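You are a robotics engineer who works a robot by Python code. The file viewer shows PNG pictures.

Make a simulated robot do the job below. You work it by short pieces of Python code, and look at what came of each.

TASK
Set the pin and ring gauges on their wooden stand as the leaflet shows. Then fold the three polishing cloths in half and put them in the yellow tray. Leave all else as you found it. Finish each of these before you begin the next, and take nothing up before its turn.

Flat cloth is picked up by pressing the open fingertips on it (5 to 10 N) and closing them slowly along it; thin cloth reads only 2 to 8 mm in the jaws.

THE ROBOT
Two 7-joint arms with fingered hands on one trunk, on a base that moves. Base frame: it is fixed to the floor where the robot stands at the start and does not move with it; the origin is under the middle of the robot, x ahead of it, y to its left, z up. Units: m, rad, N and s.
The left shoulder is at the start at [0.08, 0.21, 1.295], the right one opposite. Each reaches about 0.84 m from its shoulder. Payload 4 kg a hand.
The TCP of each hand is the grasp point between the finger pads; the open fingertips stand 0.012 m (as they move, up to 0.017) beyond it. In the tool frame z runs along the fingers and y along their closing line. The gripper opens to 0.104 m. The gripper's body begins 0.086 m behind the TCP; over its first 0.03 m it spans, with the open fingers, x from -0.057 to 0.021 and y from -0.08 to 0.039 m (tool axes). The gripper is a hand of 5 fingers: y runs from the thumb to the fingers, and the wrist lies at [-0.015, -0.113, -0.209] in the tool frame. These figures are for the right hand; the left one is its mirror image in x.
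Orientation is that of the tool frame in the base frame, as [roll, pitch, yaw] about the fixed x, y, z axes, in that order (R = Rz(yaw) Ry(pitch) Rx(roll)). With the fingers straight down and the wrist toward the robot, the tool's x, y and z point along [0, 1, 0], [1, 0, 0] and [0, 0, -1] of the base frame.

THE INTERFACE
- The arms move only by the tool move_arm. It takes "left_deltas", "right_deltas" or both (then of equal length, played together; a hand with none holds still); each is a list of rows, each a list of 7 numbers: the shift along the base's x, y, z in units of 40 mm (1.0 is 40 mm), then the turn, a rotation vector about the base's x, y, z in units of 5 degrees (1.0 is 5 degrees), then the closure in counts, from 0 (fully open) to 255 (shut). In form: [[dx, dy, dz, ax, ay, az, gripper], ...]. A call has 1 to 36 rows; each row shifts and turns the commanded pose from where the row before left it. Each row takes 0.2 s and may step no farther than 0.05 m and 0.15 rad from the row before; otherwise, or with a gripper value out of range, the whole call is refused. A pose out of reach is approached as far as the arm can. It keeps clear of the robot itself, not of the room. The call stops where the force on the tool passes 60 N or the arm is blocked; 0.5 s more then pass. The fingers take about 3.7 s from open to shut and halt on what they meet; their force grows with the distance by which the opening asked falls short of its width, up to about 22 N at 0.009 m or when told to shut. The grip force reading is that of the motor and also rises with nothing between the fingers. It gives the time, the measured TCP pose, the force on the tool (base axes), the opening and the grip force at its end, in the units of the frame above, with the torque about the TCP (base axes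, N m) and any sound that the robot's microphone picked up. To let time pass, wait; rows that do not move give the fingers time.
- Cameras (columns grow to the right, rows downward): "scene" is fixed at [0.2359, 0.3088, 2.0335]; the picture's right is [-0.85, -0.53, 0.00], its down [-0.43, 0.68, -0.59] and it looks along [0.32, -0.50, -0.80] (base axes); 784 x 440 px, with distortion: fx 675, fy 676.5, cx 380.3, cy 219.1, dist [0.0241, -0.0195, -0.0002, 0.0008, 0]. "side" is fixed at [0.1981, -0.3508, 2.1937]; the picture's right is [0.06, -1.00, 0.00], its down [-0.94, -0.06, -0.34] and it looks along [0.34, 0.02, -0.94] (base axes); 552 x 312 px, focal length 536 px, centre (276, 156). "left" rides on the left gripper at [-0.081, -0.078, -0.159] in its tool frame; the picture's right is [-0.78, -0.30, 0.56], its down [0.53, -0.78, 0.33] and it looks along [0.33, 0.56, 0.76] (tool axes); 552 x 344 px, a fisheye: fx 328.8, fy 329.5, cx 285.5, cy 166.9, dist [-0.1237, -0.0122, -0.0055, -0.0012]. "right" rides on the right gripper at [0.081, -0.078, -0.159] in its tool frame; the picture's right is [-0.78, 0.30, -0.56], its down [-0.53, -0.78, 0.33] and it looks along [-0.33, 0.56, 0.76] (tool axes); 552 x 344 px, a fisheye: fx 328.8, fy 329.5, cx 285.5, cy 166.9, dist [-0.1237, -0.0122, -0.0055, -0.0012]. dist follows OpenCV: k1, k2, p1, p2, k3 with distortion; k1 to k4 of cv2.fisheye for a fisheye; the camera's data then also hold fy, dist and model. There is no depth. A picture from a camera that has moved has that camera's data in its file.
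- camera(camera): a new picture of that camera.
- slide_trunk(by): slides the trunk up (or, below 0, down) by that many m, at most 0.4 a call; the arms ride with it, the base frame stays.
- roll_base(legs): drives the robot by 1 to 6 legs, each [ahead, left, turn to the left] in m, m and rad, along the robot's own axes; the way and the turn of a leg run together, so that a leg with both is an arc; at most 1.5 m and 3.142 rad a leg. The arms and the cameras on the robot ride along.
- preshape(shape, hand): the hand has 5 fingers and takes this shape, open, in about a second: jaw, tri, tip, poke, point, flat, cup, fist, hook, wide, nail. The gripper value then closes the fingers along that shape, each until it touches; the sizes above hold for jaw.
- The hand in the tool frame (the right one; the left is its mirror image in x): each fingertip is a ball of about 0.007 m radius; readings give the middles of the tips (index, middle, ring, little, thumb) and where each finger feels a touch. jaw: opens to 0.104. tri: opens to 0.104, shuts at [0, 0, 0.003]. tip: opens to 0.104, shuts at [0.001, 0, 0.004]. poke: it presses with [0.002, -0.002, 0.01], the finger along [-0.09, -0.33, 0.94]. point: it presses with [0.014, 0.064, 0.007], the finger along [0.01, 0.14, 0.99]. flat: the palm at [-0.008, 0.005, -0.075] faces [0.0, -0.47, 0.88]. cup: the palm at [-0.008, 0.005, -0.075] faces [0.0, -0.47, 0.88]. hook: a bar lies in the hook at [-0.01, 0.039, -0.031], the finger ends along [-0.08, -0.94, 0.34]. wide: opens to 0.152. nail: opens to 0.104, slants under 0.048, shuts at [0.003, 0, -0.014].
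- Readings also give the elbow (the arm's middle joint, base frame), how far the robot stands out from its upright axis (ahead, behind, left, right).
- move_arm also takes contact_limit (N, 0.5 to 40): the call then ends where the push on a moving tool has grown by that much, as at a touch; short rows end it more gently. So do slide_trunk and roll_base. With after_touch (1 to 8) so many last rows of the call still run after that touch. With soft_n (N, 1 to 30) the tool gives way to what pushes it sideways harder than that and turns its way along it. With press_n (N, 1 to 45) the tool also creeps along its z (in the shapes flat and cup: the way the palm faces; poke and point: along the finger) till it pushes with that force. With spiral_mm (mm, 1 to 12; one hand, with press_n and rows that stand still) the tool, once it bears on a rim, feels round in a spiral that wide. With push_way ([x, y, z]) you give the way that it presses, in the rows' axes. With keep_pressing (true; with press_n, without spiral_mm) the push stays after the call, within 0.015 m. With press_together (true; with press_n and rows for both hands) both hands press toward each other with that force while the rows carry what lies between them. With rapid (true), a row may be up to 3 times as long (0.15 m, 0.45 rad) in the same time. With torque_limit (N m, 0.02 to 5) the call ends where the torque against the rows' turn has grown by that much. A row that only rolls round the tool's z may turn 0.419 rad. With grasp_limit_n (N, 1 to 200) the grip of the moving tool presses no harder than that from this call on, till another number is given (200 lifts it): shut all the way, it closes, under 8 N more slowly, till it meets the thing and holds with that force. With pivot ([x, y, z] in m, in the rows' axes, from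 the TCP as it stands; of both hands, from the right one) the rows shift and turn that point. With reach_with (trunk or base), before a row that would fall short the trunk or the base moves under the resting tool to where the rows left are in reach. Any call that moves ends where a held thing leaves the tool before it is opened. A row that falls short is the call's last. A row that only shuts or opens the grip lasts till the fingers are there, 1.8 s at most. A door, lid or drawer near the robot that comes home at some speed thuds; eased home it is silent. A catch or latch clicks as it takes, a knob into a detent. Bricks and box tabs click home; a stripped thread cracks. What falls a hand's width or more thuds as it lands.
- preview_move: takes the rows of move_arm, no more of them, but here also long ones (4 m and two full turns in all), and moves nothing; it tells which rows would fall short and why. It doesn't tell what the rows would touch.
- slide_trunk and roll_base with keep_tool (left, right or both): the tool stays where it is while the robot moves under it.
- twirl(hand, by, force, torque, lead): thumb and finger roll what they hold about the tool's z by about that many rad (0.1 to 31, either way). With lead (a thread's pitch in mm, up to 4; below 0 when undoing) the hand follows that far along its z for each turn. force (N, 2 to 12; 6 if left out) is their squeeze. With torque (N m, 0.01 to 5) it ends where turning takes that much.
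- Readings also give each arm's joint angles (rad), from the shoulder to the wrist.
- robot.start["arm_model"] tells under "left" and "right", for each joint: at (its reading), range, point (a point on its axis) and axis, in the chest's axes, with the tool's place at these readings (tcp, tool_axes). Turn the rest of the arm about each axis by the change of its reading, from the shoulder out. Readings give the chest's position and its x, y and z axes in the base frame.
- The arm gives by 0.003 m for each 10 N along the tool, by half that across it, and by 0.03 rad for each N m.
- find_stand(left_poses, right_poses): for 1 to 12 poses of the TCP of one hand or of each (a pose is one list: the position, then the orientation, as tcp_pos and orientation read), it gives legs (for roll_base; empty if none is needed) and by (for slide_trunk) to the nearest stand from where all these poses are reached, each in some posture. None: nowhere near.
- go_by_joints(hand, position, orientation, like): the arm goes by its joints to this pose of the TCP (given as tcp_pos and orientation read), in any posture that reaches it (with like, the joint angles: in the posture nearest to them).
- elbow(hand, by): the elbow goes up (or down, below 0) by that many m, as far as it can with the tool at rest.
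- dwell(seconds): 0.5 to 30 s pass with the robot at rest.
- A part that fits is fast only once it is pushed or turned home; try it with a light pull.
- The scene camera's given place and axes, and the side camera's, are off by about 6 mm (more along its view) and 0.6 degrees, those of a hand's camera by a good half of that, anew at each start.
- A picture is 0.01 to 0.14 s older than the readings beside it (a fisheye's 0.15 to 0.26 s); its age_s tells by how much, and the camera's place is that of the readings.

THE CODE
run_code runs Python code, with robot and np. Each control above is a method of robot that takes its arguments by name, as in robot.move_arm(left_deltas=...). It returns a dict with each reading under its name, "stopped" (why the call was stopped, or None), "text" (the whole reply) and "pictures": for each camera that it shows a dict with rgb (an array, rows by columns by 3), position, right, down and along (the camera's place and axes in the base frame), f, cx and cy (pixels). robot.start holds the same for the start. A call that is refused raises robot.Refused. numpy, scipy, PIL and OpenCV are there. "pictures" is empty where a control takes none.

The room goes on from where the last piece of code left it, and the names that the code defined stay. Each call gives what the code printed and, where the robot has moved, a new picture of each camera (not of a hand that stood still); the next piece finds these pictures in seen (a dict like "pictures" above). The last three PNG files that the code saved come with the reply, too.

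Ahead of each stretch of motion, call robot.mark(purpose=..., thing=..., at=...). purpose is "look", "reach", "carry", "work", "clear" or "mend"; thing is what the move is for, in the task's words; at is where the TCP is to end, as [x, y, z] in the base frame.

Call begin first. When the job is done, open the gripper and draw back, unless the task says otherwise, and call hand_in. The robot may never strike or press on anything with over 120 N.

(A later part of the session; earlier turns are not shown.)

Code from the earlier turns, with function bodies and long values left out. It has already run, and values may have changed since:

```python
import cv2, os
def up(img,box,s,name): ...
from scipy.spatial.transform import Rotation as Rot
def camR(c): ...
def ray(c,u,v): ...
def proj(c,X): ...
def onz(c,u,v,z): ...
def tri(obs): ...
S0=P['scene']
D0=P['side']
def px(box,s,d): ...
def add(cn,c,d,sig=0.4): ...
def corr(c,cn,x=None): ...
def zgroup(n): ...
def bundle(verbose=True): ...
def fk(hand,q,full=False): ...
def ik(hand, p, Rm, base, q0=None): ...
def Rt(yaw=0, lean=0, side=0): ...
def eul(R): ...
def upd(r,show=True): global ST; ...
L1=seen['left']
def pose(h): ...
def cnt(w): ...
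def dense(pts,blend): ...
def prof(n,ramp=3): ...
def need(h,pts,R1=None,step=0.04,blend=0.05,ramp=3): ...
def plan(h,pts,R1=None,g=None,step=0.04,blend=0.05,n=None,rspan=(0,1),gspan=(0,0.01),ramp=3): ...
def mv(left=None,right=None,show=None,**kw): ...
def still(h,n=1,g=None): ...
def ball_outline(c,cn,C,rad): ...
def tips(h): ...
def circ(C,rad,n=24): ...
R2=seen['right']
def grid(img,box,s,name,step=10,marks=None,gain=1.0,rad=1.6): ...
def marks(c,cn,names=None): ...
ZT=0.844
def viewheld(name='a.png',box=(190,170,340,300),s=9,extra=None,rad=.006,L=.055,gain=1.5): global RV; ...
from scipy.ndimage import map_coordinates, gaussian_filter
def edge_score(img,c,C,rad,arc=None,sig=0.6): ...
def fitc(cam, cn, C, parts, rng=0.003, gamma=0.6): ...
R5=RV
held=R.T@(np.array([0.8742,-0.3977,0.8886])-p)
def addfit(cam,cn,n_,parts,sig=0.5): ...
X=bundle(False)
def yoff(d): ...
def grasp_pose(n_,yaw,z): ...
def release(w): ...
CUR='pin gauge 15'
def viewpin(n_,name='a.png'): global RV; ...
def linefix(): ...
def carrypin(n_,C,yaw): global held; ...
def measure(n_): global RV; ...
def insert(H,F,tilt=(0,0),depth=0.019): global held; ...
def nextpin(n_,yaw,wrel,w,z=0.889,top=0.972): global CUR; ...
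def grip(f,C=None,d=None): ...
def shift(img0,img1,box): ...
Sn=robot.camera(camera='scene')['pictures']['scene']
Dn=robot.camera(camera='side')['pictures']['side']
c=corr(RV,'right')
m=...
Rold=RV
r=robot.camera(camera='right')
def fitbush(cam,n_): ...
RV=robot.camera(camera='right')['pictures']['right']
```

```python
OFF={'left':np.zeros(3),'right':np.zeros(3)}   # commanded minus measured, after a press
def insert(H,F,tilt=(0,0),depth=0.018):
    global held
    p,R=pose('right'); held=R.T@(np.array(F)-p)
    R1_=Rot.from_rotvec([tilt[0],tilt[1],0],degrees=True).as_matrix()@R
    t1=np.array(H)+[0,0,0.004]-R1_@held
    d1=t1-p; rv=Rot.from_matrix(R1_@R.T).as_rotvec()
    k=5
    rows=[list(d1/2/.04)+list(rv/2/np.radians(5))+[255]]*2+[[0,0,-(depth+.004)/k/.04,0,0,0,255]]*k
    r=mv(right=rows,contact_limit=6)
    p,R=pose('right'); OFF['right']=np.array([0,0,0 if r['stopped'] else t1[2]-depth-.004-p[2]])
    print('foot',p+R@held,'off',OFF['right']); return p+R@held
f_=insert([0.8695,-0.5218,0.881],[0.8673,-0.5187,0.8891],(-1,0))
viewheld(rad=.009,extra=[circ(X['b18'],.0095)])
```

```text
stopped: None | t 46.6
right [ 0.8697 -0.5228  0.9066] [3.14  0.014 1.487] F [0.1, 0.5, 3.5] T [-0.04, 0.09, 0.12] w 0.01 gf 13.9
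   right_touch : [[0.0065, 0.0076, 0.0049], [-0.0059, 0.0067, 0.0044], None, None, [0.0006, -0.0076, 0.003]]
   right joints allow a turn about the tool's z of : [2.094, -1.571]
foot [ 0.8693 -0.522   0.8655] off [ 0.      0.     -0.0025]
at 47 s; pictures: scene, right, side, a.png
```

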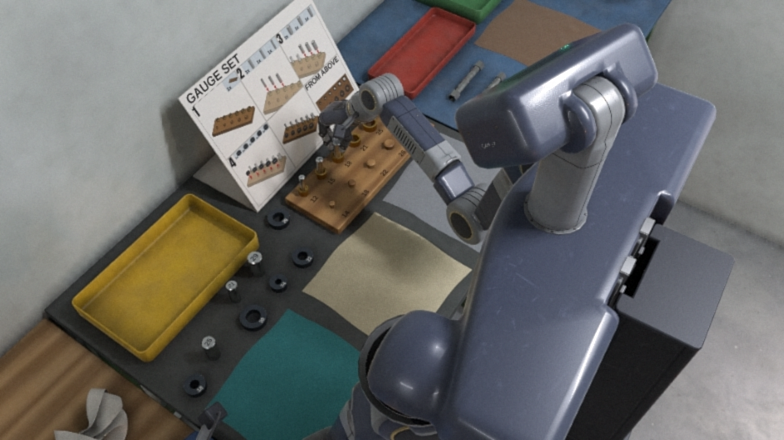

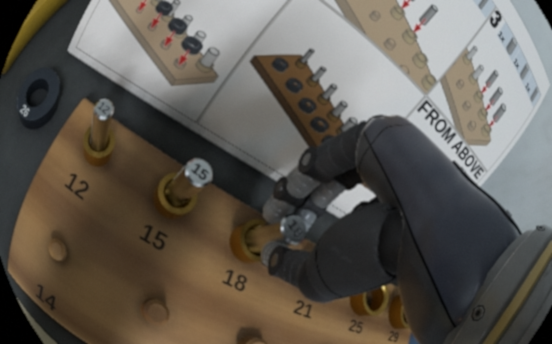

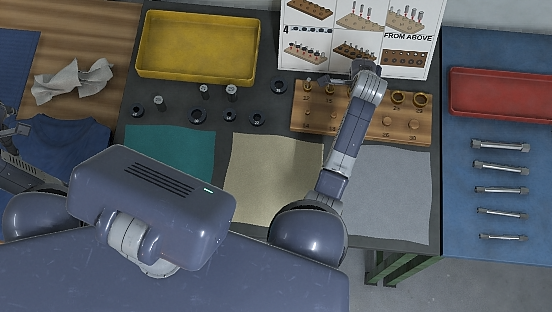

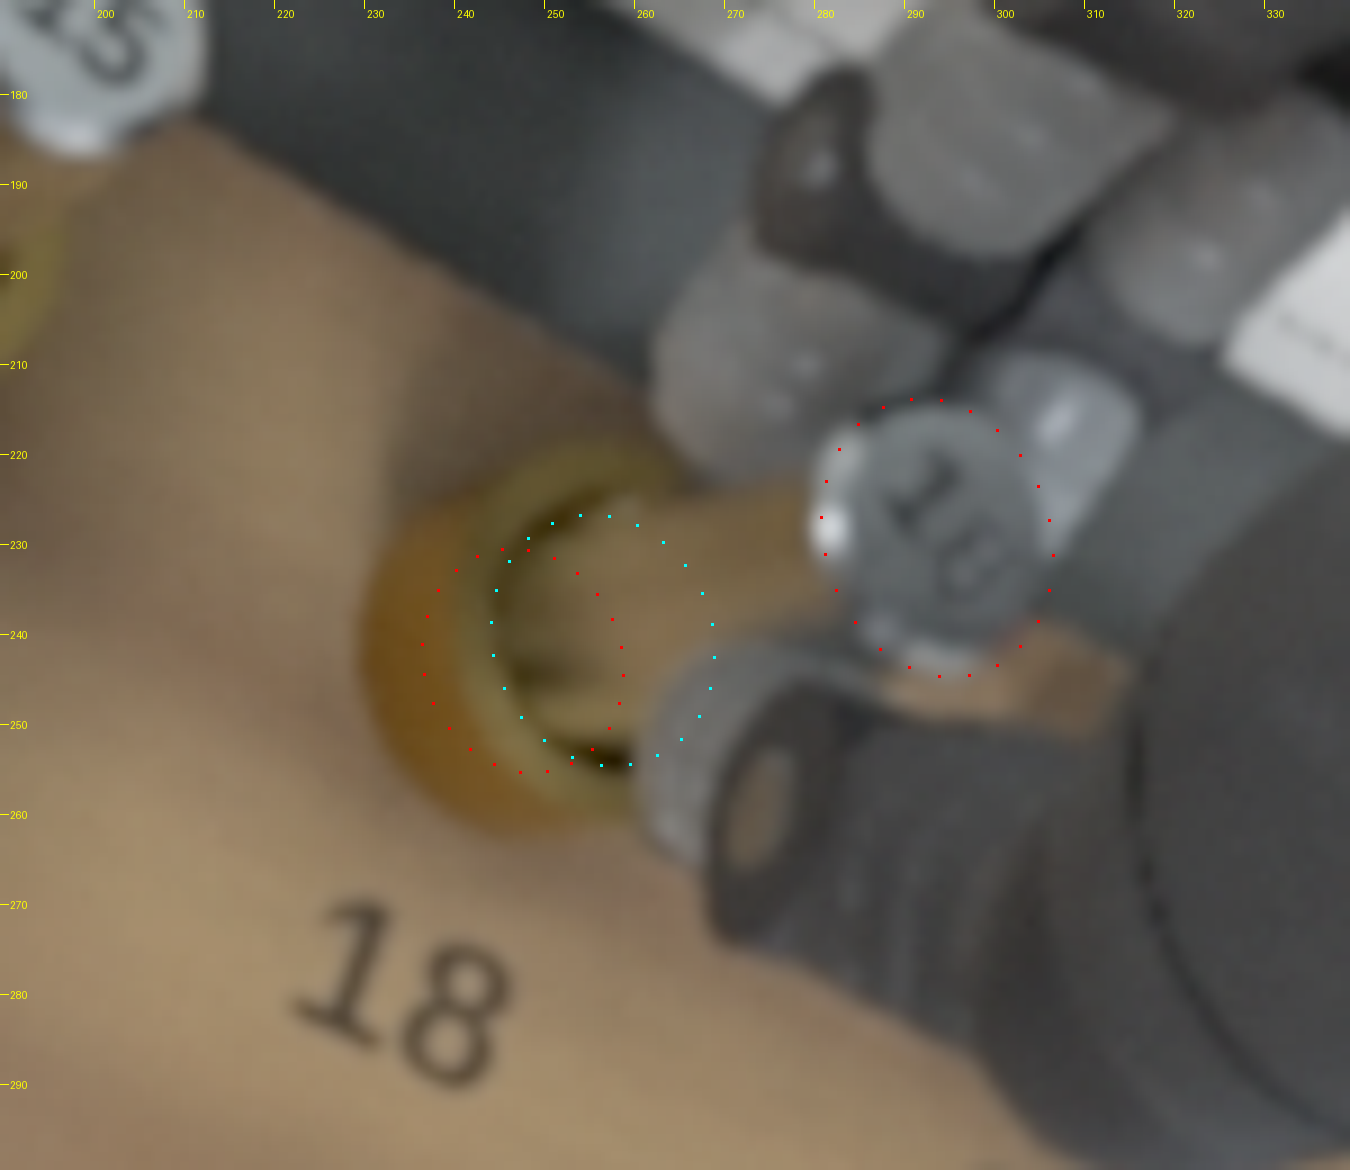

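```python
def nextpin(n_,yaw,wrel,w,z=0.888,top=0.972):
    global CUR
    p0,_=pose('right'); pc=p0+OFF['right']
    release(wrel)
    p,R=pose('right'); off=np.array([0,0,pc[2]-p[2]]); 
    tgt,Rg=grasp_pose(n_,yaw,z)
    CUR=('pin' if n_[0]=='p' else 'ring')+' gauge '+n_[1:]
    robot.mark(purpose='reach',thing=CUR,at=list(tgt))
    rr=plan('right',[np.r_[p[:2],top+0.005],np.r_[tgt[:2],top],tgt-off],Rg,g=cnt(w),blend=0.035,step=0.04,rspan=(0.1,0.85),gspan=(0.2,0.3))
    t=robot.preview_move(right_deltas=rr)['text']
    if not t.startswith('every row'): print(t); return
    r=mv(right=rr+still('right',2,rr[-1][6])); print(tgt,off); OFF['right']=np.zeros(3)
nextpin('p21',10,0.031,0.032)
C=viewpin('p21')
```

```text
stopped: None | t 52.5
right [ 0.8428 -0.1169  0.8882] [-3.138  0.005  1.744] F [-0.5, 0.4, 0.3] T [0.11, -0.14, -0.07] w 0.0313 gf 0.1
   left_mean force : [0.42, -0.11, 0.23]
   right_mean force : [-0.5, 0.96, 0.07]
   right joints allow a turn about the tool's z of : [1.222, -1.745]
[ 0.8436 -0.1171  0.888 ] [ 0.      0.     -0.0002]
fit [ 0.8443 -0.1182  0.8987] model [ 0.8444 -0.1174  0.8987] in tool [-0.0016  0.0012 -0.0105] want [-0.0004, np.float64(0.0007)]
at 53 s; pictures: scene, right, side, a.png
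```

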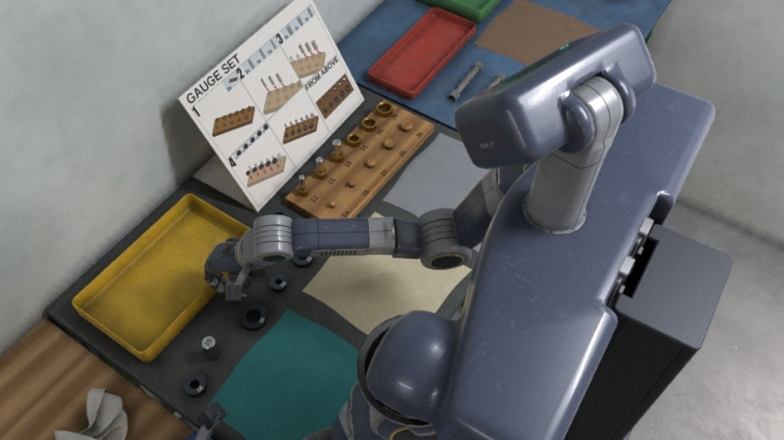

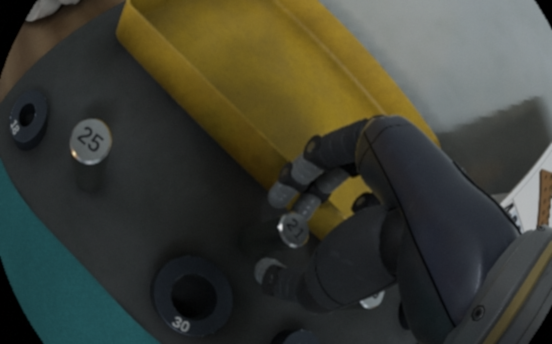

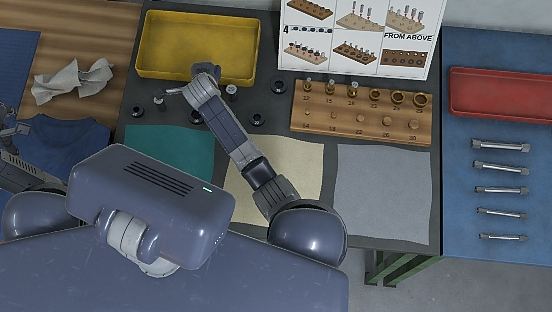

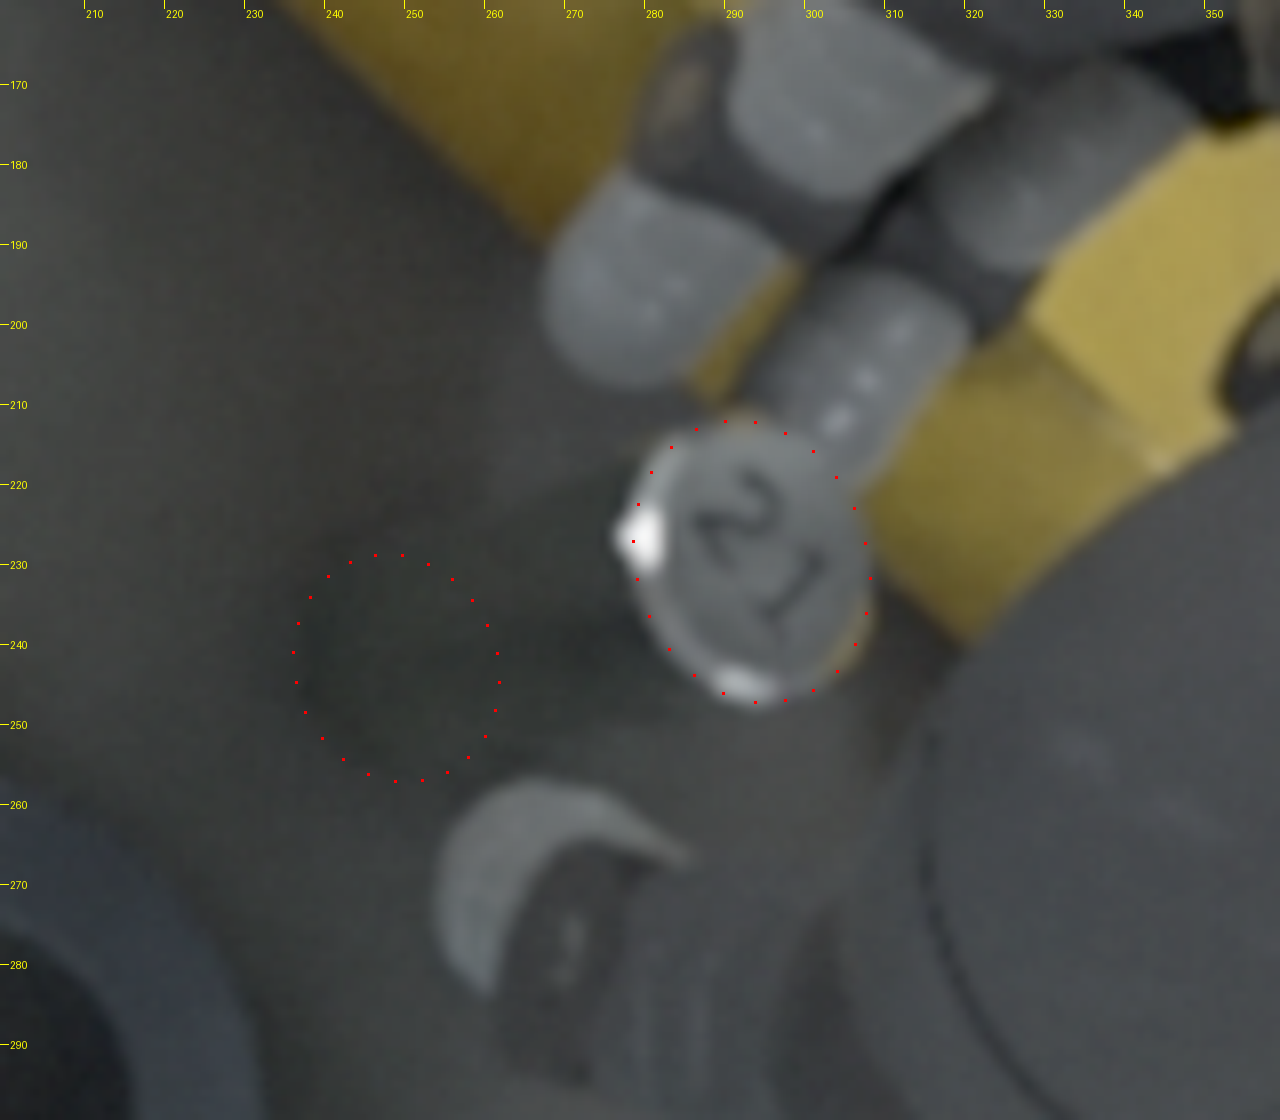

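```python
def carrypin(n_,C,yaw):
    global held
    pg,Rg=pose('right'); held=Rg.T@(np.r_[C[:2],ZT]-pg)
    Rb=Rt(yaw); tgt=X['b'+n_[1:]]+[0,0,0.008]-Rb@(held+[0.0015,-0.0018,0])
    robot.mark(purpose='carry',thing=CUR,at=list(tgt-[0,0,0.023]))
    rr=plan('right',[np.r_[pg[:2],0.99],np.r_[tgt[:2],0.995],tgt],Rb,blend=0.03,step=0.035,rspan=(0.1,0.85))
    t=robot.preview_move(right_deltas=rr)['text']
    if not t.startswith('every row'): print(t); return
    return mv(right=rr+still('right',3))
def measure(n_):
    global RV
    rad=int(n_[1:])/2000; bn='b'+n_[1:]
    RV=robot.camera(camera='right')['pictures']['right']; c=corr(RV,'right'); p,R=pose('right'); B=p+R@held
    H,s1=fitbush(RV,bn)
    F,s2=fitc(RV,'right',B+[0,0,.0005],[(0,rad-0.0002,(100,230))],rng=0.003); F[2]=B[2]
    Tp,s3=fitc(RV,'right',B+[0,0,.0545],[(0,rad-0.0002,None)],rng=0.003)
    print('hole',H,np.round((H-X[bn])*1000,1),round(s1,1),'foot',F,np.round((F-B)*1000,1),round(s2,1),'top',Tp,np.round((Tp-B)*1000,1),round(s3,1))
    grid(RV['rgb'],(200,190,330,290),10,'a.png',gain=1.6,marks=[proj(c,circ(F,rad,16)),proj(c,circ(Tp,rad,16)),(proj(c,circ(H,rad+.0055,24)),(0,255,255)),(proj(c,circ(H-[0,0,.015],rad+.0055,24)),(0,255,0))])
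    return H,F,Tp
grip(16,C,.021)
carrypin('p21',C,-10)
H,F,Tp=measure('p21')
```

```text
stopped: None | t 54.4
right [ 0.844  -0.1185  0.8871] [-3.138  0.005  1.744] F [-0.3, 0.4, 0.6] T [0.04, -0.1, -0.04] w 0.0154 gf 16.1
   left_mean force : [0.44, -0.09, 0.25]
   right_mean force : [-0.26, 0.64, 0.41]
   right_touch : [[0.0055, 0.0102, 0.0042], [-0.0045, 0.0097, 0.0041], None, None, [0.0008, -0.0096, 0.001]]
   right joints allow a turn about the tool's z of : [1.222, -1.745]
[[0.0079, 0.0142, 0.0043], [-0.0093, 0.0138, 0.0048], [-0.025, -0.007, -0.0616], [-0.0366, -0.0067, -0.0672], [0.0016, -0.0145, 0.0018]]
stopped: None | t 59.9
right [ 0.8656 -0.584   0.9335] [3.138 0.    1.396] F [-0.2, 1.1, -0.2] T [0.05, 0.01, -0.03] w 0.015 gf 15.8
   left_mean force : [-0.03, 0.03, 0.63]
   right_mean force : [-0.28, 0.92, -0.26]
   right_touch : [[0.0074, 0.0098, 0.004], [-0.0058, 0.0086, 0.004], None, None, [0.0009, -0.0093, 0.0016]]
   right joints allow a turn about the tool's z of : [2.094, -1.396]
hole [ 0.8659 -0.5835  0.8809] [ 1.8 -1.2  0. ] 13.5 foot [ 0.8655 -0.5818  0.8904] [-0.8  1.8  0. ] 6.2 top [ 0.8654 -0.5824  0.9449] [-0.9  1.2 54.5] 5.0
at 60 s; pictures: scene, right, side, a.png
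```

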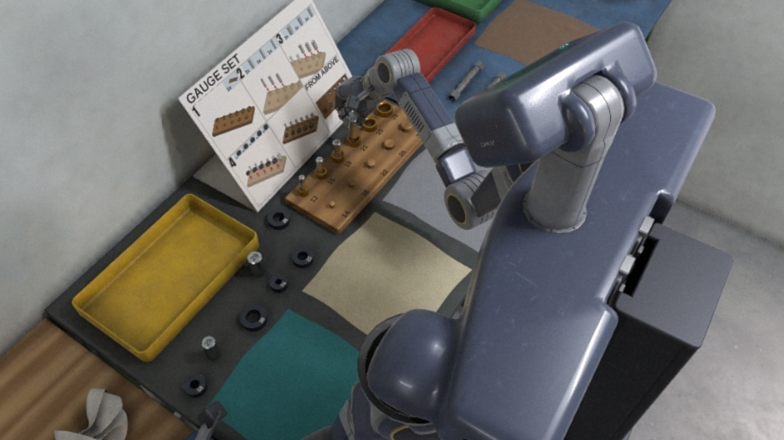

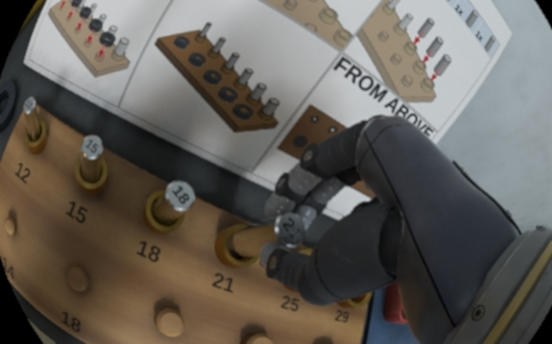

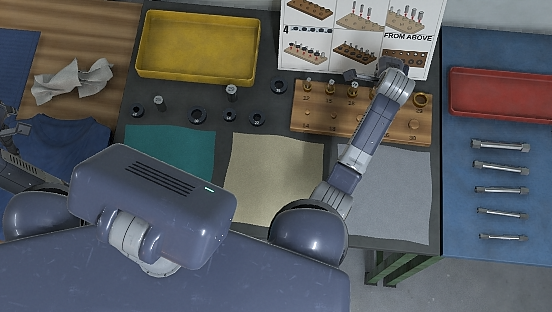

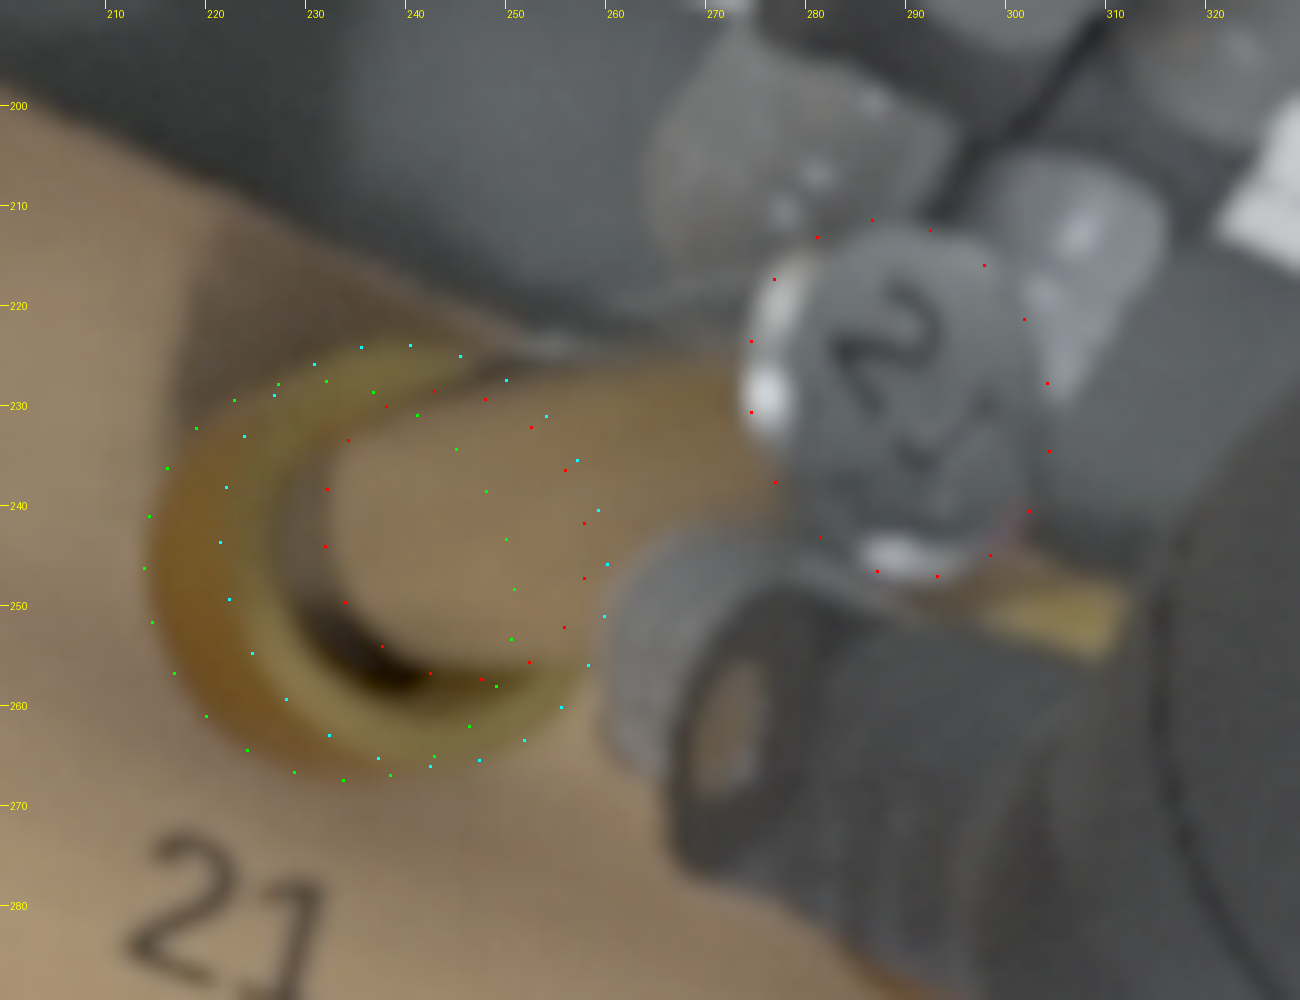

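```python
f_=insert(H,F+[0.0003,-0.0003,0])
if f_[2]<0.868:
    nextpin('p25',15,0.034,0.038)
    C=viewpin('p25')
else: viewheld(rad=.0105)
```

```text
stopped: None | t 61.6
right [ 0.8655 -0.5849  0.9086] [3.135 0.    1.396] F [0.2, -0.6, 4.5] T [0.27, 0.06, 0.09] w 0.0149 gf 16.4
   right_touch : [[0.0061, 0.0091, 0.0039], [-0.0059, 0.0091, 0.0042], None, None, [0.001, -0.0086, 0.0022]]
   right joints allow a turn about the tool's z of : [2.094, -1.396]
foot [ 0.8658 -0.5831  0.8655] off [ 0.      0.     -0.0026]
stopped: None | t 69.0
right [0.8011 0.0009 0.888 ] [-3.136  0.     1.831] F [0.9, -1.0, 0.9] T [0.46, 0.22, 0.05] w 0.0383 gf 0.0
   left_mean force : [-0.34, -0.34, 0.56]
   right_mean force : [0.96, -0.67, 1.41]
   right joints allow a turn about the tool's z of : [0.873, -1.571]
[ 0.8017 -0.0002  0.888 ] [ 0.      0.     -0.0029]
fit [ 0.8023 -0.0003  0.8987] model [ 0.8023 -0.0005  0.8987] in tool [-0.0015  0.0007 -0.0107] want [-0.0004, np.float64(0.0006)]
at 69 s; pictures: scene, right, side, a.png
```

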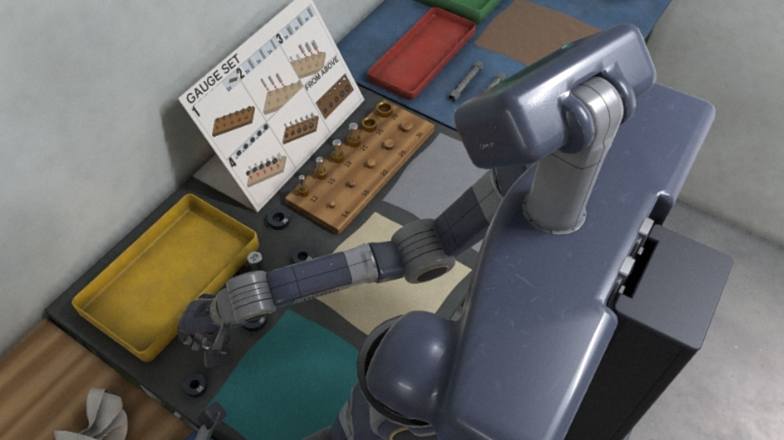

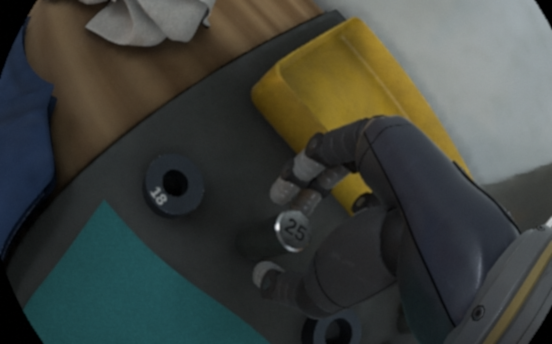

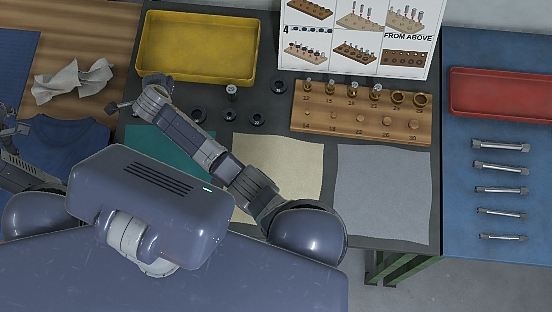

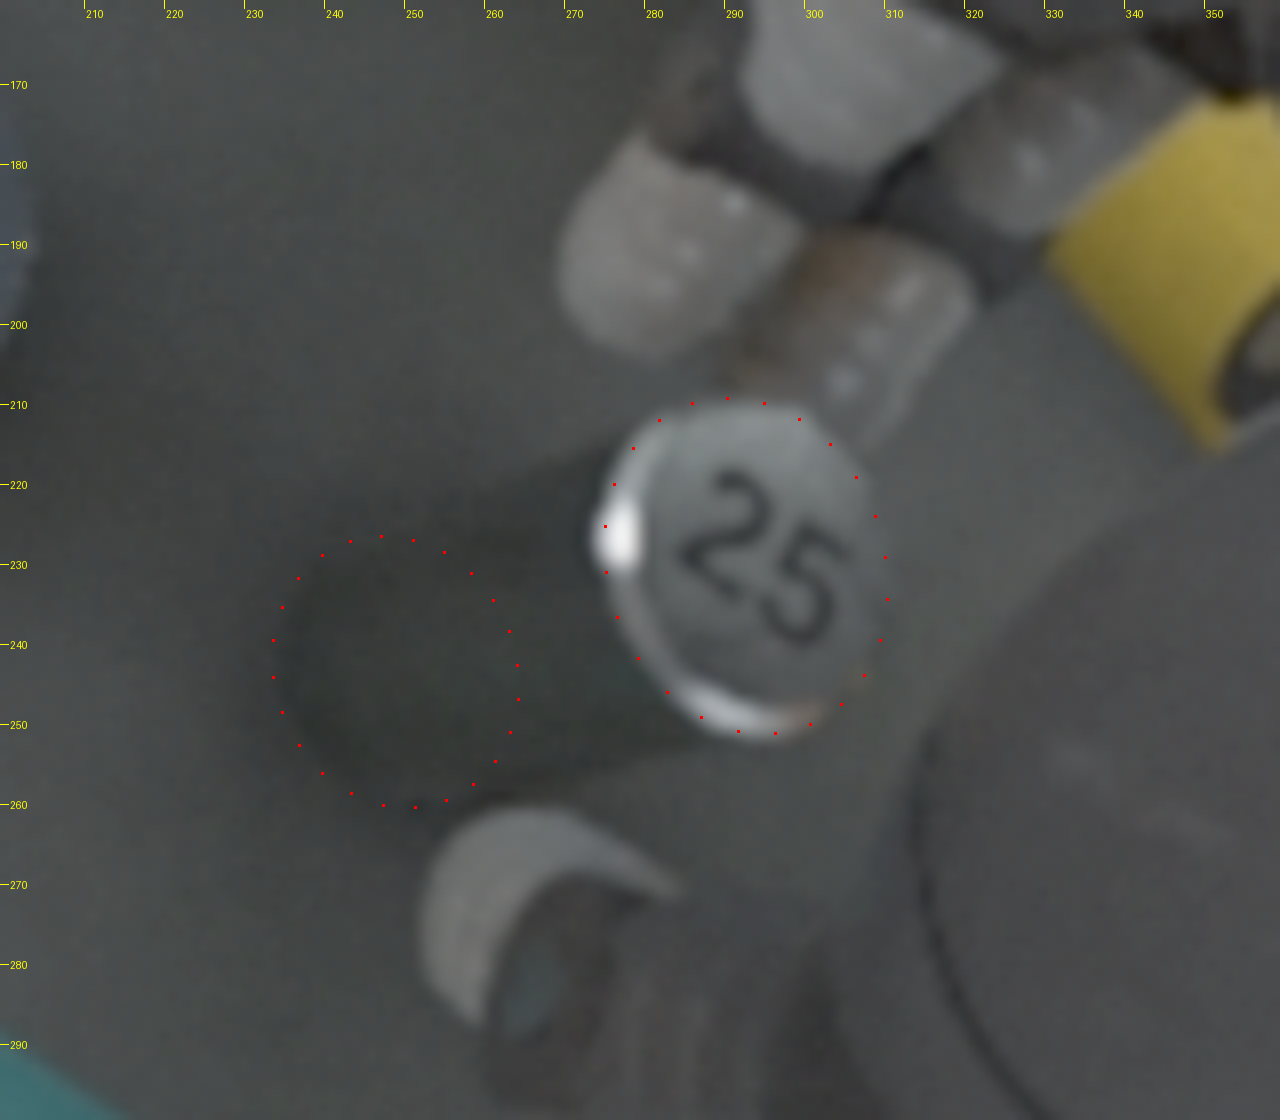

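```python
for n_ in ('b25','b29'): X[n_]=X[n_]+[0.0010,-0.0012,0]
grip(18,C,.025)
carrypin('p25',C,-12)
H,F,Tp=measure('p25')
```

```text
stopped: None | t 71.8
right [ 0.8008 -0.0008  0.8877] [-3.136  0.     1.831] F [1.7, 0.9, 1.0] T [0.23, 0.18, 0.11] w 0.0196 gf 12.5
   left_mean force : [-0.33, -0.4, 0.59]
   right_mean force : [1.56, -0.03, 1.03]
   right_touch : [[0.0061, 0.0104, 0.0039], [-0.0072, 0.0101, 0.0044], None, None, [-0.0006, -0.0115, 0.0015]]
   right joints allow a turn about the tool's z of : [0.873, -1.571]
[[0.0091, 0.0142, 0.0028], [-0.0088, 0.0155, 0.0041], [-0.025, -0.005, -0.0655], [-0.0368, -0.0064, -0.0694], [0.0001, -0.017, 0.0021]]
stopped: None | t 78.3
right [ 0.861  -0.6468  0.933 ] [ 3.135 -0.003  1.361] F [-0.7, 0.2, -1.3] T [0.01, 0.01, -0.17] w 0.0188 gf 18.0
   left_mean force : [-0.31, -0.26, 0.16]
   right_mean force : [-1.03, -0.16, -1.07]
   right_touch : [[0.005, 0.0101, 0.0036], [-0.0082, 0.012, 0.0041], None, None, [-0.001, -0.0117, 0.0024]]
   right joints allow a turn about the tool's z of : [1.92, -1.222]
hole [ 0.8619 -0.6442  0.8808] [0.8 0.9 0. ] 15.2 foot [ 0.8597 -0.6478  0.8893] [-3.3 -0.8  0. ] 6.1 top [ 0.8604 -0.6483  0.9438] [-2.7 -1.3 54.5] 4.5
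at 78 s; pictures: scene, right, side, a.png
```

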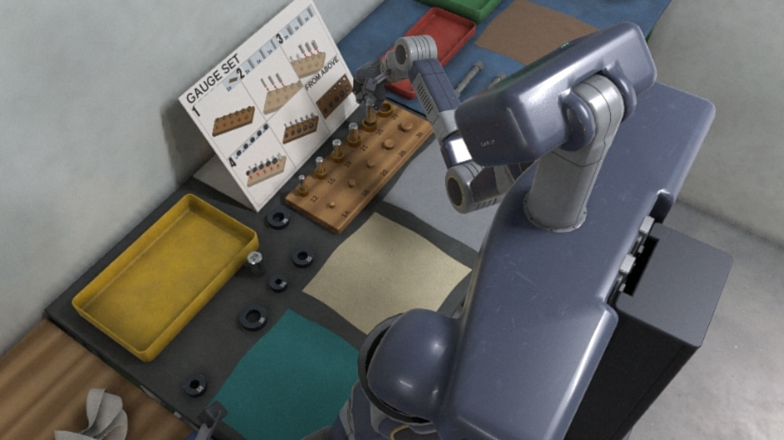

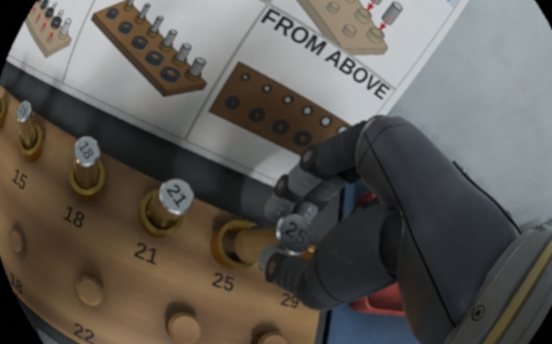

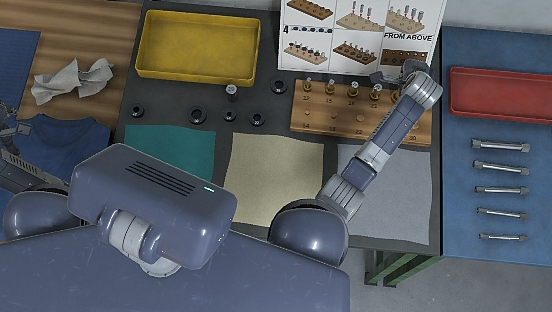

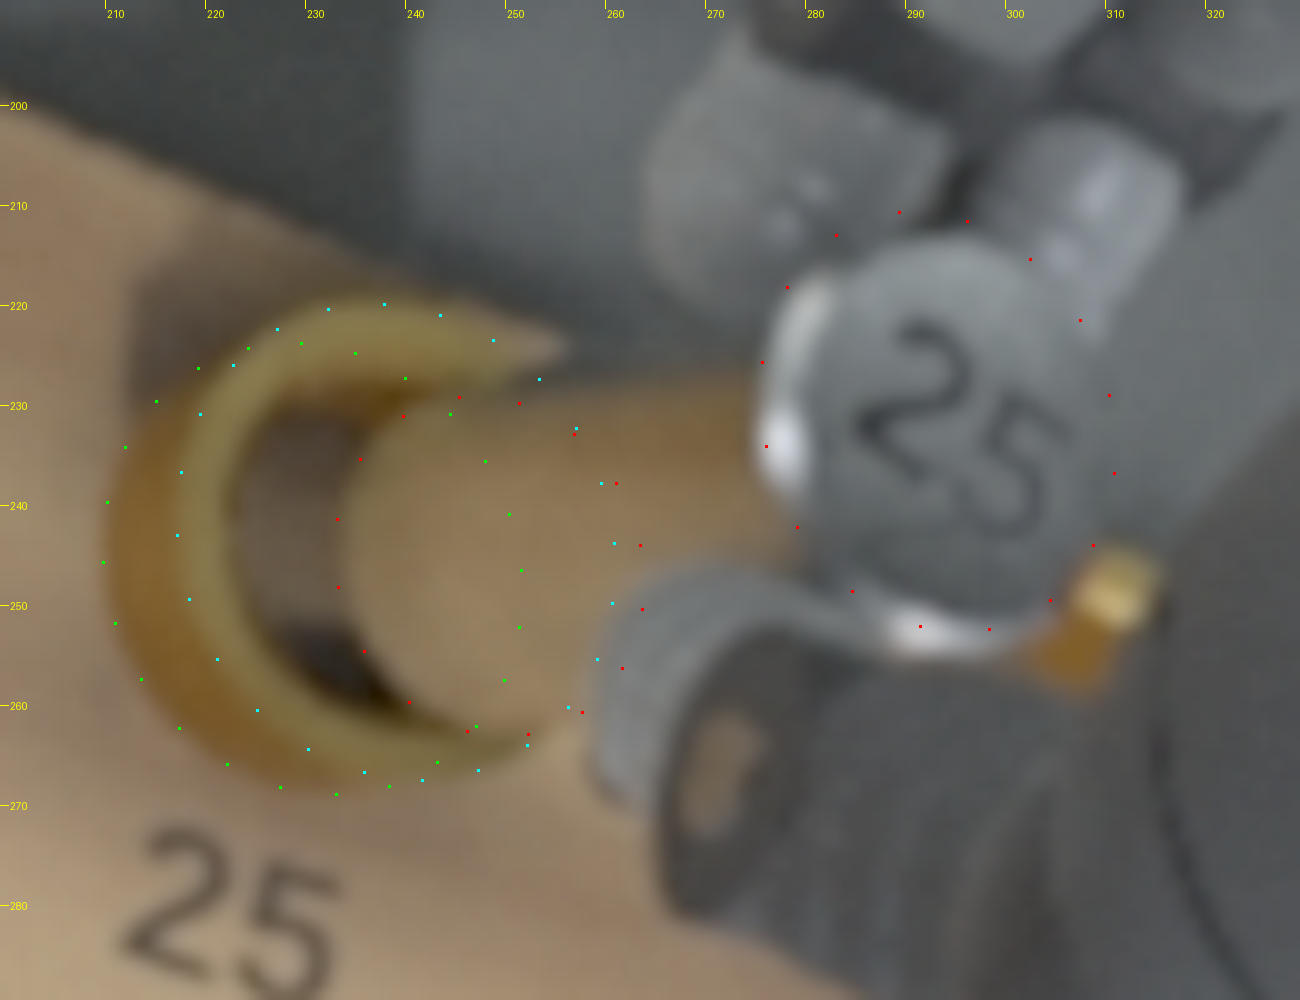

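```python
f_=insert(H,F+[0.0003,-0.0003,0])
if f_[2]<0.868:
    nextpin('p29',5,0.038,0.037,z=0.889)
    C=viewpin('p29')
else: viewheld(rad=.0125)
```

```text
stopped: None | t 80.1
right [ 0.8631 -0.6428  0.9092] [ 3.133 -0.002  1.361] F [0.8, 0.3, 2.1] T [0.13, 0.13, -0.13] w 0.0179 gf 17.8
   right_touch : [[0.0054, 0.0102, 0.0045], [-0.0076, 0.0123, 0.0039], None, None, [-0.0021, -0.0126, 0.0028]]
   right joints allow a turn about the tool's z of : [1.92, -1.047]
foot [ 0.8622 -0.6441  0.8655] off [ 0.      0.     -0.0027]
stopped: None | t 86.2
right [ 0.8449 -0.1918  0.89  ] [-3.138 -0.003  1.656] F [-1.4, 0.4, 1.0] T [-0.06, 0.02, 0.01] w 0.0372 gf 0.0
   left_mean force : [-0.31, -0.41, 0.0]
   right_mean force : [-1.75, 0.2, 0.99]
   right joints allow a turn about the tool's z of : [1.571, -1.92]
[ 0.8452 -0.1917  0.889 ] [ 0.      0.     -0.0007]
fit [ 0.8465 -0.1932  0.8988] model [ 0.8457 -0.192   0.8988] in tool [-0.0015  0.0015 -0.0088] want [-0.0004, np.float64(0.0005)]
at 86 s; pictures: scene, right, side, a.png
```

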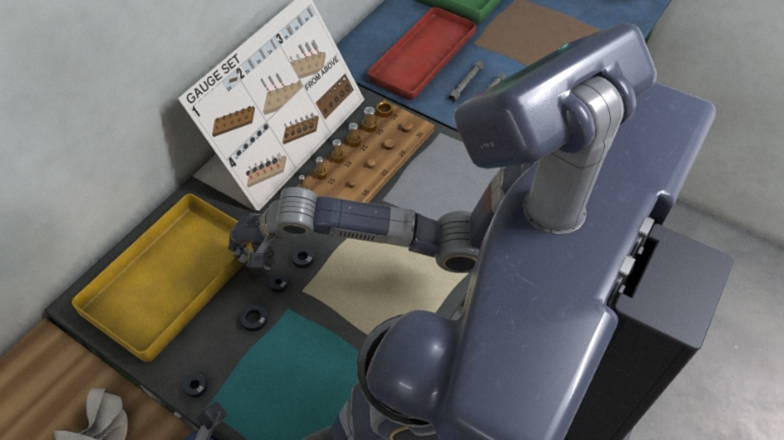

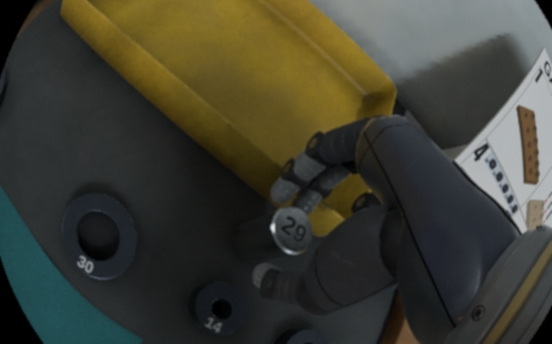

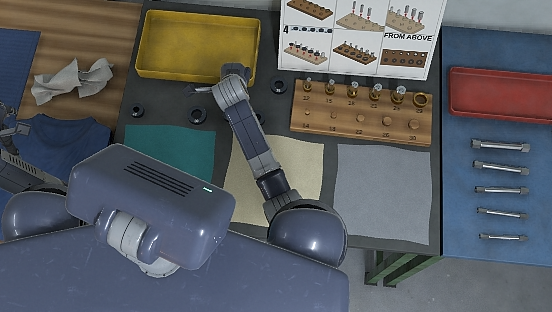

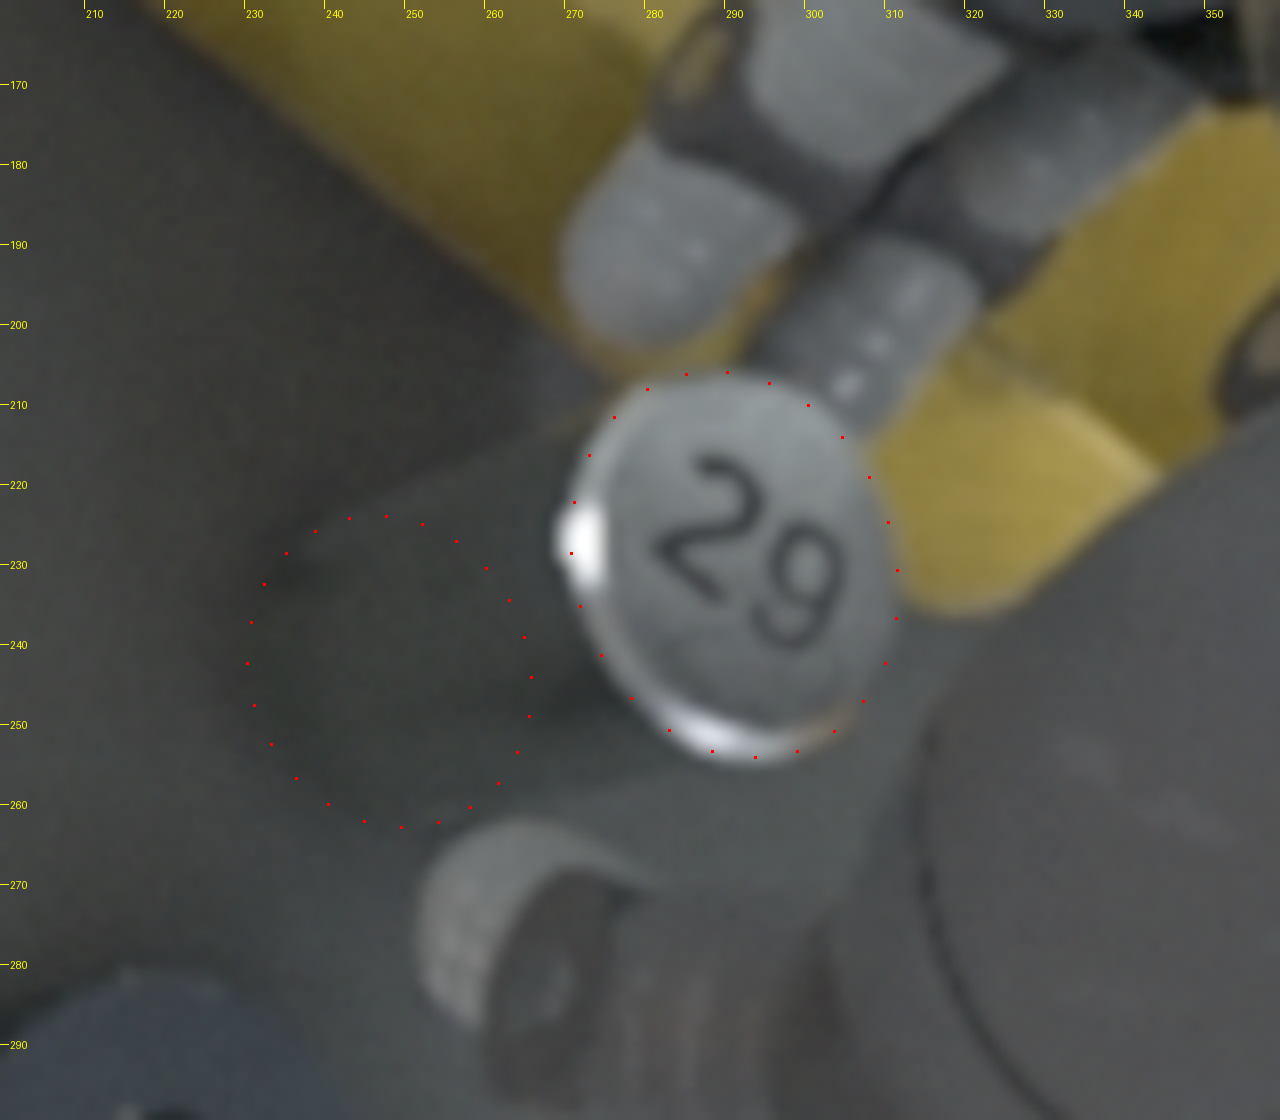

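```python
X['b29']=X['b29']+[0.0006,0.0008,0]
grip(18)
carrypin('p29',C,-15)
H,F,Tp=measure('p29')
```

```text
stopped: None | t 87.9
right [ 0.8456 -0.1916  0.8891] [-3.138 -0.003  1.656] F [-0.2, -0.1, 1.1] T [0.14, -0.15, 0.15] w 0.022 gf 14.6
   left_mean force : [-0.3, -0.42, 0.02]
   right_mean force : [-0.53, 0.25, 1.29]
   right_touch : [[0.007, 0.0139, 0.0038], [-0.0085, 0.0152, 0.004], None, None, [0.0001, -0.0122, 0.003]]
   right joints allow a turn about the tool's z of : [1.571, -1.92]
[[0.0093, 0.0186, 0.0044], [-0.0085, 0.0195, 0.004], [-0.0248, -0.0071, -0.0632], [-0.0358, -0.0072, -0.0682], [-0.0004, -0.0174, 0.0033]]
stopped: None | t 93.9
right [ 0.8577 -0.7054  0.9338] [-3.136  0.002  1.318] F [-0.2, -0.5, -2.3] T [0.09, -0.1, 0.06] w 0.0202 gf 17.4
   left_mean force : [0.57, -0.25, 0.14]
   right_mean force : [0.24, -0.3, -1.9]
   right_touch : [[0.0069, 0.0129, 0.0038], [-0.0068, 0.0141, 0.0042], None, None, [-0.0002, -0.013, 0.003]]
   right joints allow a turn about the tool's z of : [1.745, -0.873]
hole [ 0.8578 -0.7066  0.8808] [ 0.2 -0.7  0. ] 12.5 foot [ 0.857  -0.7044  0.8887] [-0.9  3.   0. ] 7.1 top [ 0.8567 -0.705   0.9432] [-1.2  2.4 54.5] 5.6
at 94 s; pictures: scene, right, side, a.png
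```

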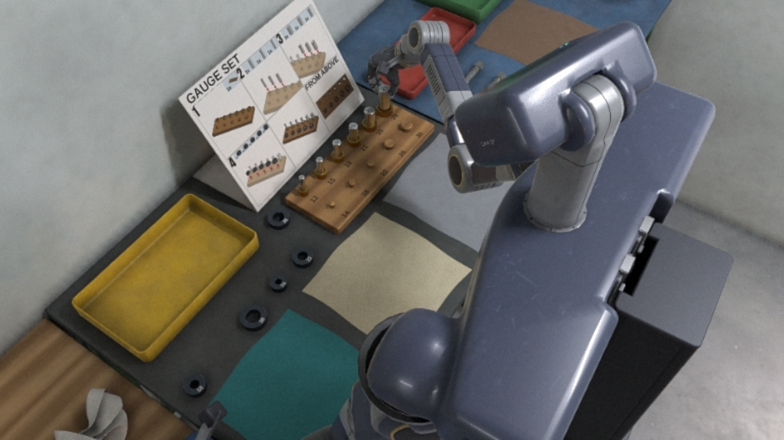

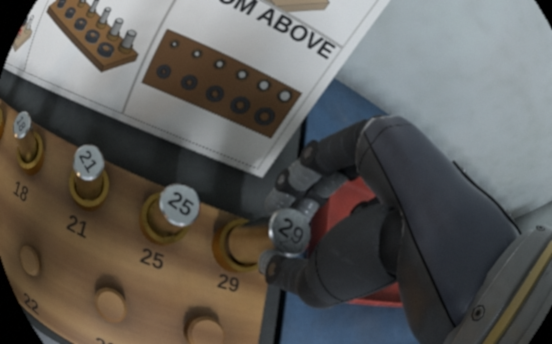

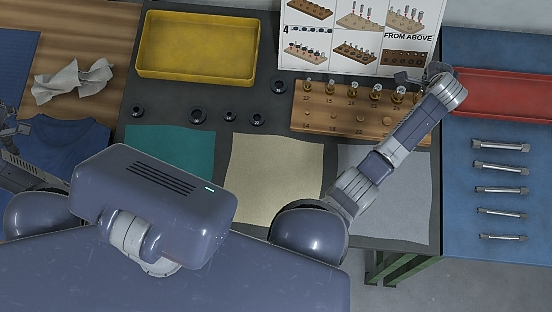

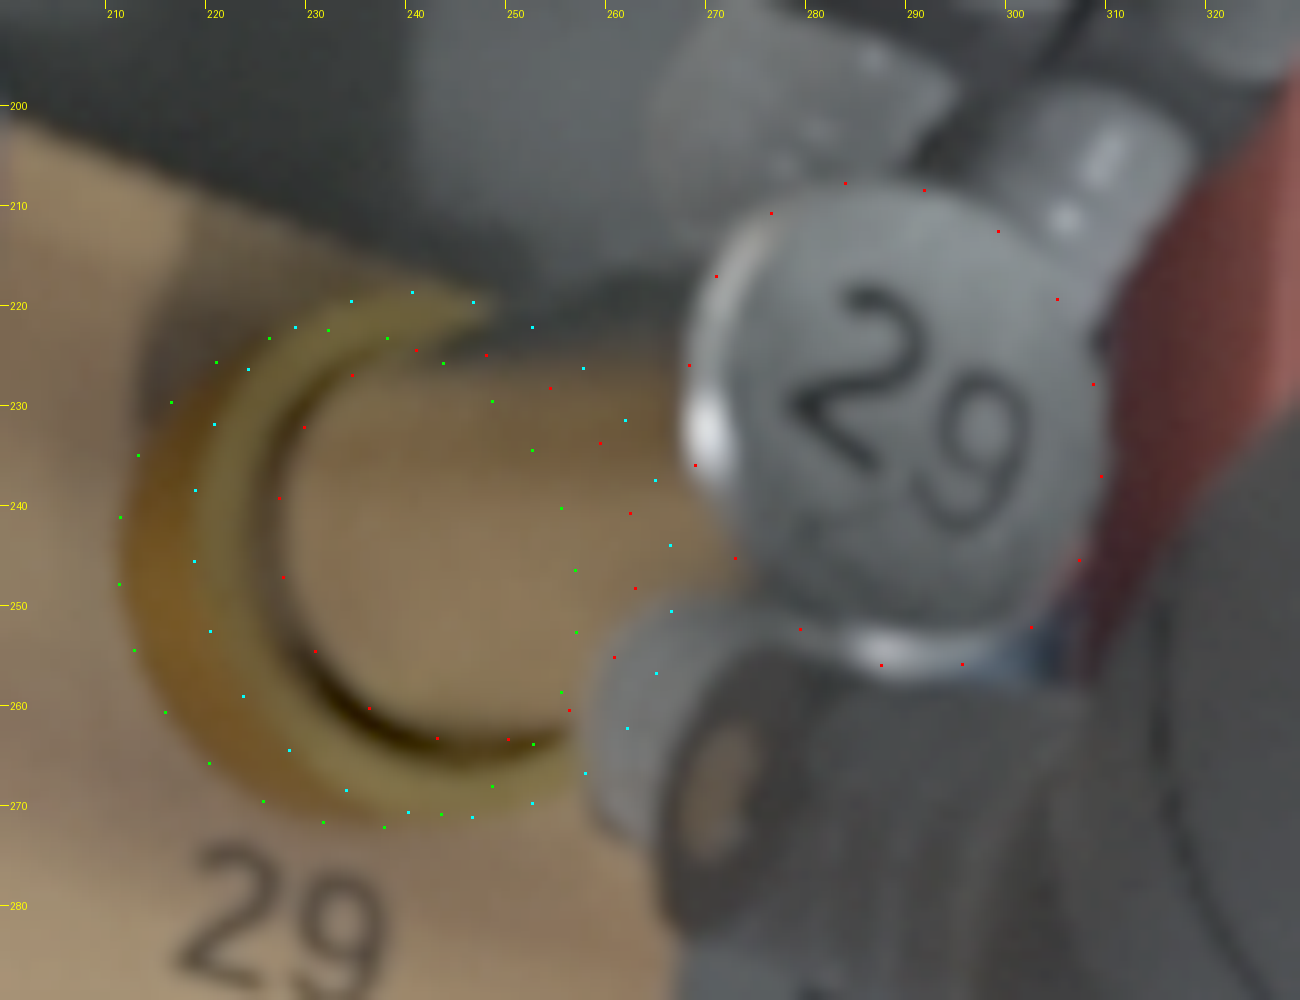

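```python
R29=RV
f_=insert(H,F+[0.0003,-0.0003,0])
for cam,cn,ns in ((R2,'right',['r18']),(R5,'right',['r26','r22']),(L1,'left',['r14','r22','r30'])):
    for n_ in ns:
        ri=int(n_[1:])/2000
        C_,s=fitc(cam,cn,X[n_],[(0,ri,None)]); c=corr(cam,cn); img=gaussian_filter((cam['rgb']/255.)**.6*255,(.5,.5,0))
        rs=np.arange(ri+.006,0.035,0.00025); sc=[edge_score(img,c,C_,r_) for r_ in rs]
        rs2=np.arange(ri-.003,ri+.003,0.0002); sc2=[edge_score(img,c,C_,r_) for r_ in rs2]
        print(n_,C_,'outer d',round(2*rs[np.argmax(sc)],4),'inner d',round(2*rs2[np.argmax(sc2)],4))
c=corr(R29,'right'); m=[]
for n_ in ('g22','g26','g30'):
    rad=int(n_[1:])/2000-.001
    m+=[proj(c,circ(X[n_],rad)),(proj(c,circ(np.r_[X[n_][:2],.8655],rad)),(0,255,255))]
grid(R29['rgb'],(10,230,240,344),6,'a.png',gain=1.5,marks=m)
```

```text
stopped: None | t 95.7
right [ 0.8581 -0.7075  0.9107] [-3.138  0.003  1.318] F [1.3, -0.8, 2.0] T [0.26, 0.2, 0.05] w 0.0205 gf 18.4
   right_touch : [[0.0067, 0.013, 0.0051], [-0.0074, 0.0136, 0.0042], None, None, [0.0011, -0.0128, 0.003]]
   right joints allow a turn about the tool's z of : [1.745, -0.873]
foot [ 0.8578 -0.7069  0.8656] off [ 0.      0.     -0.0028]
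r18 [0.7875 0.0668 0.8603] outer d 0.0405 inner d 0.0168
r26 [ 0.888  -0.3183  0.8596] outer d 0.0475 inner d 0.0248
r22 [ 0.7849 -0.2649  0.8595] outer d 0.044 inner d 0.0208
r14 [ 0.7898 -0.1881  0.86  ] outer d 0.035 inner d 0.0124
r22 [ 0.7847 -0.2646  0.8595] outer d 0.044 inner d 0.0212
r30 [ 0.7844 -0.0998  0.8596] outer d 0.051 inner d 0.0292
at 96 s; pictures: scene, right, side, a.png
```

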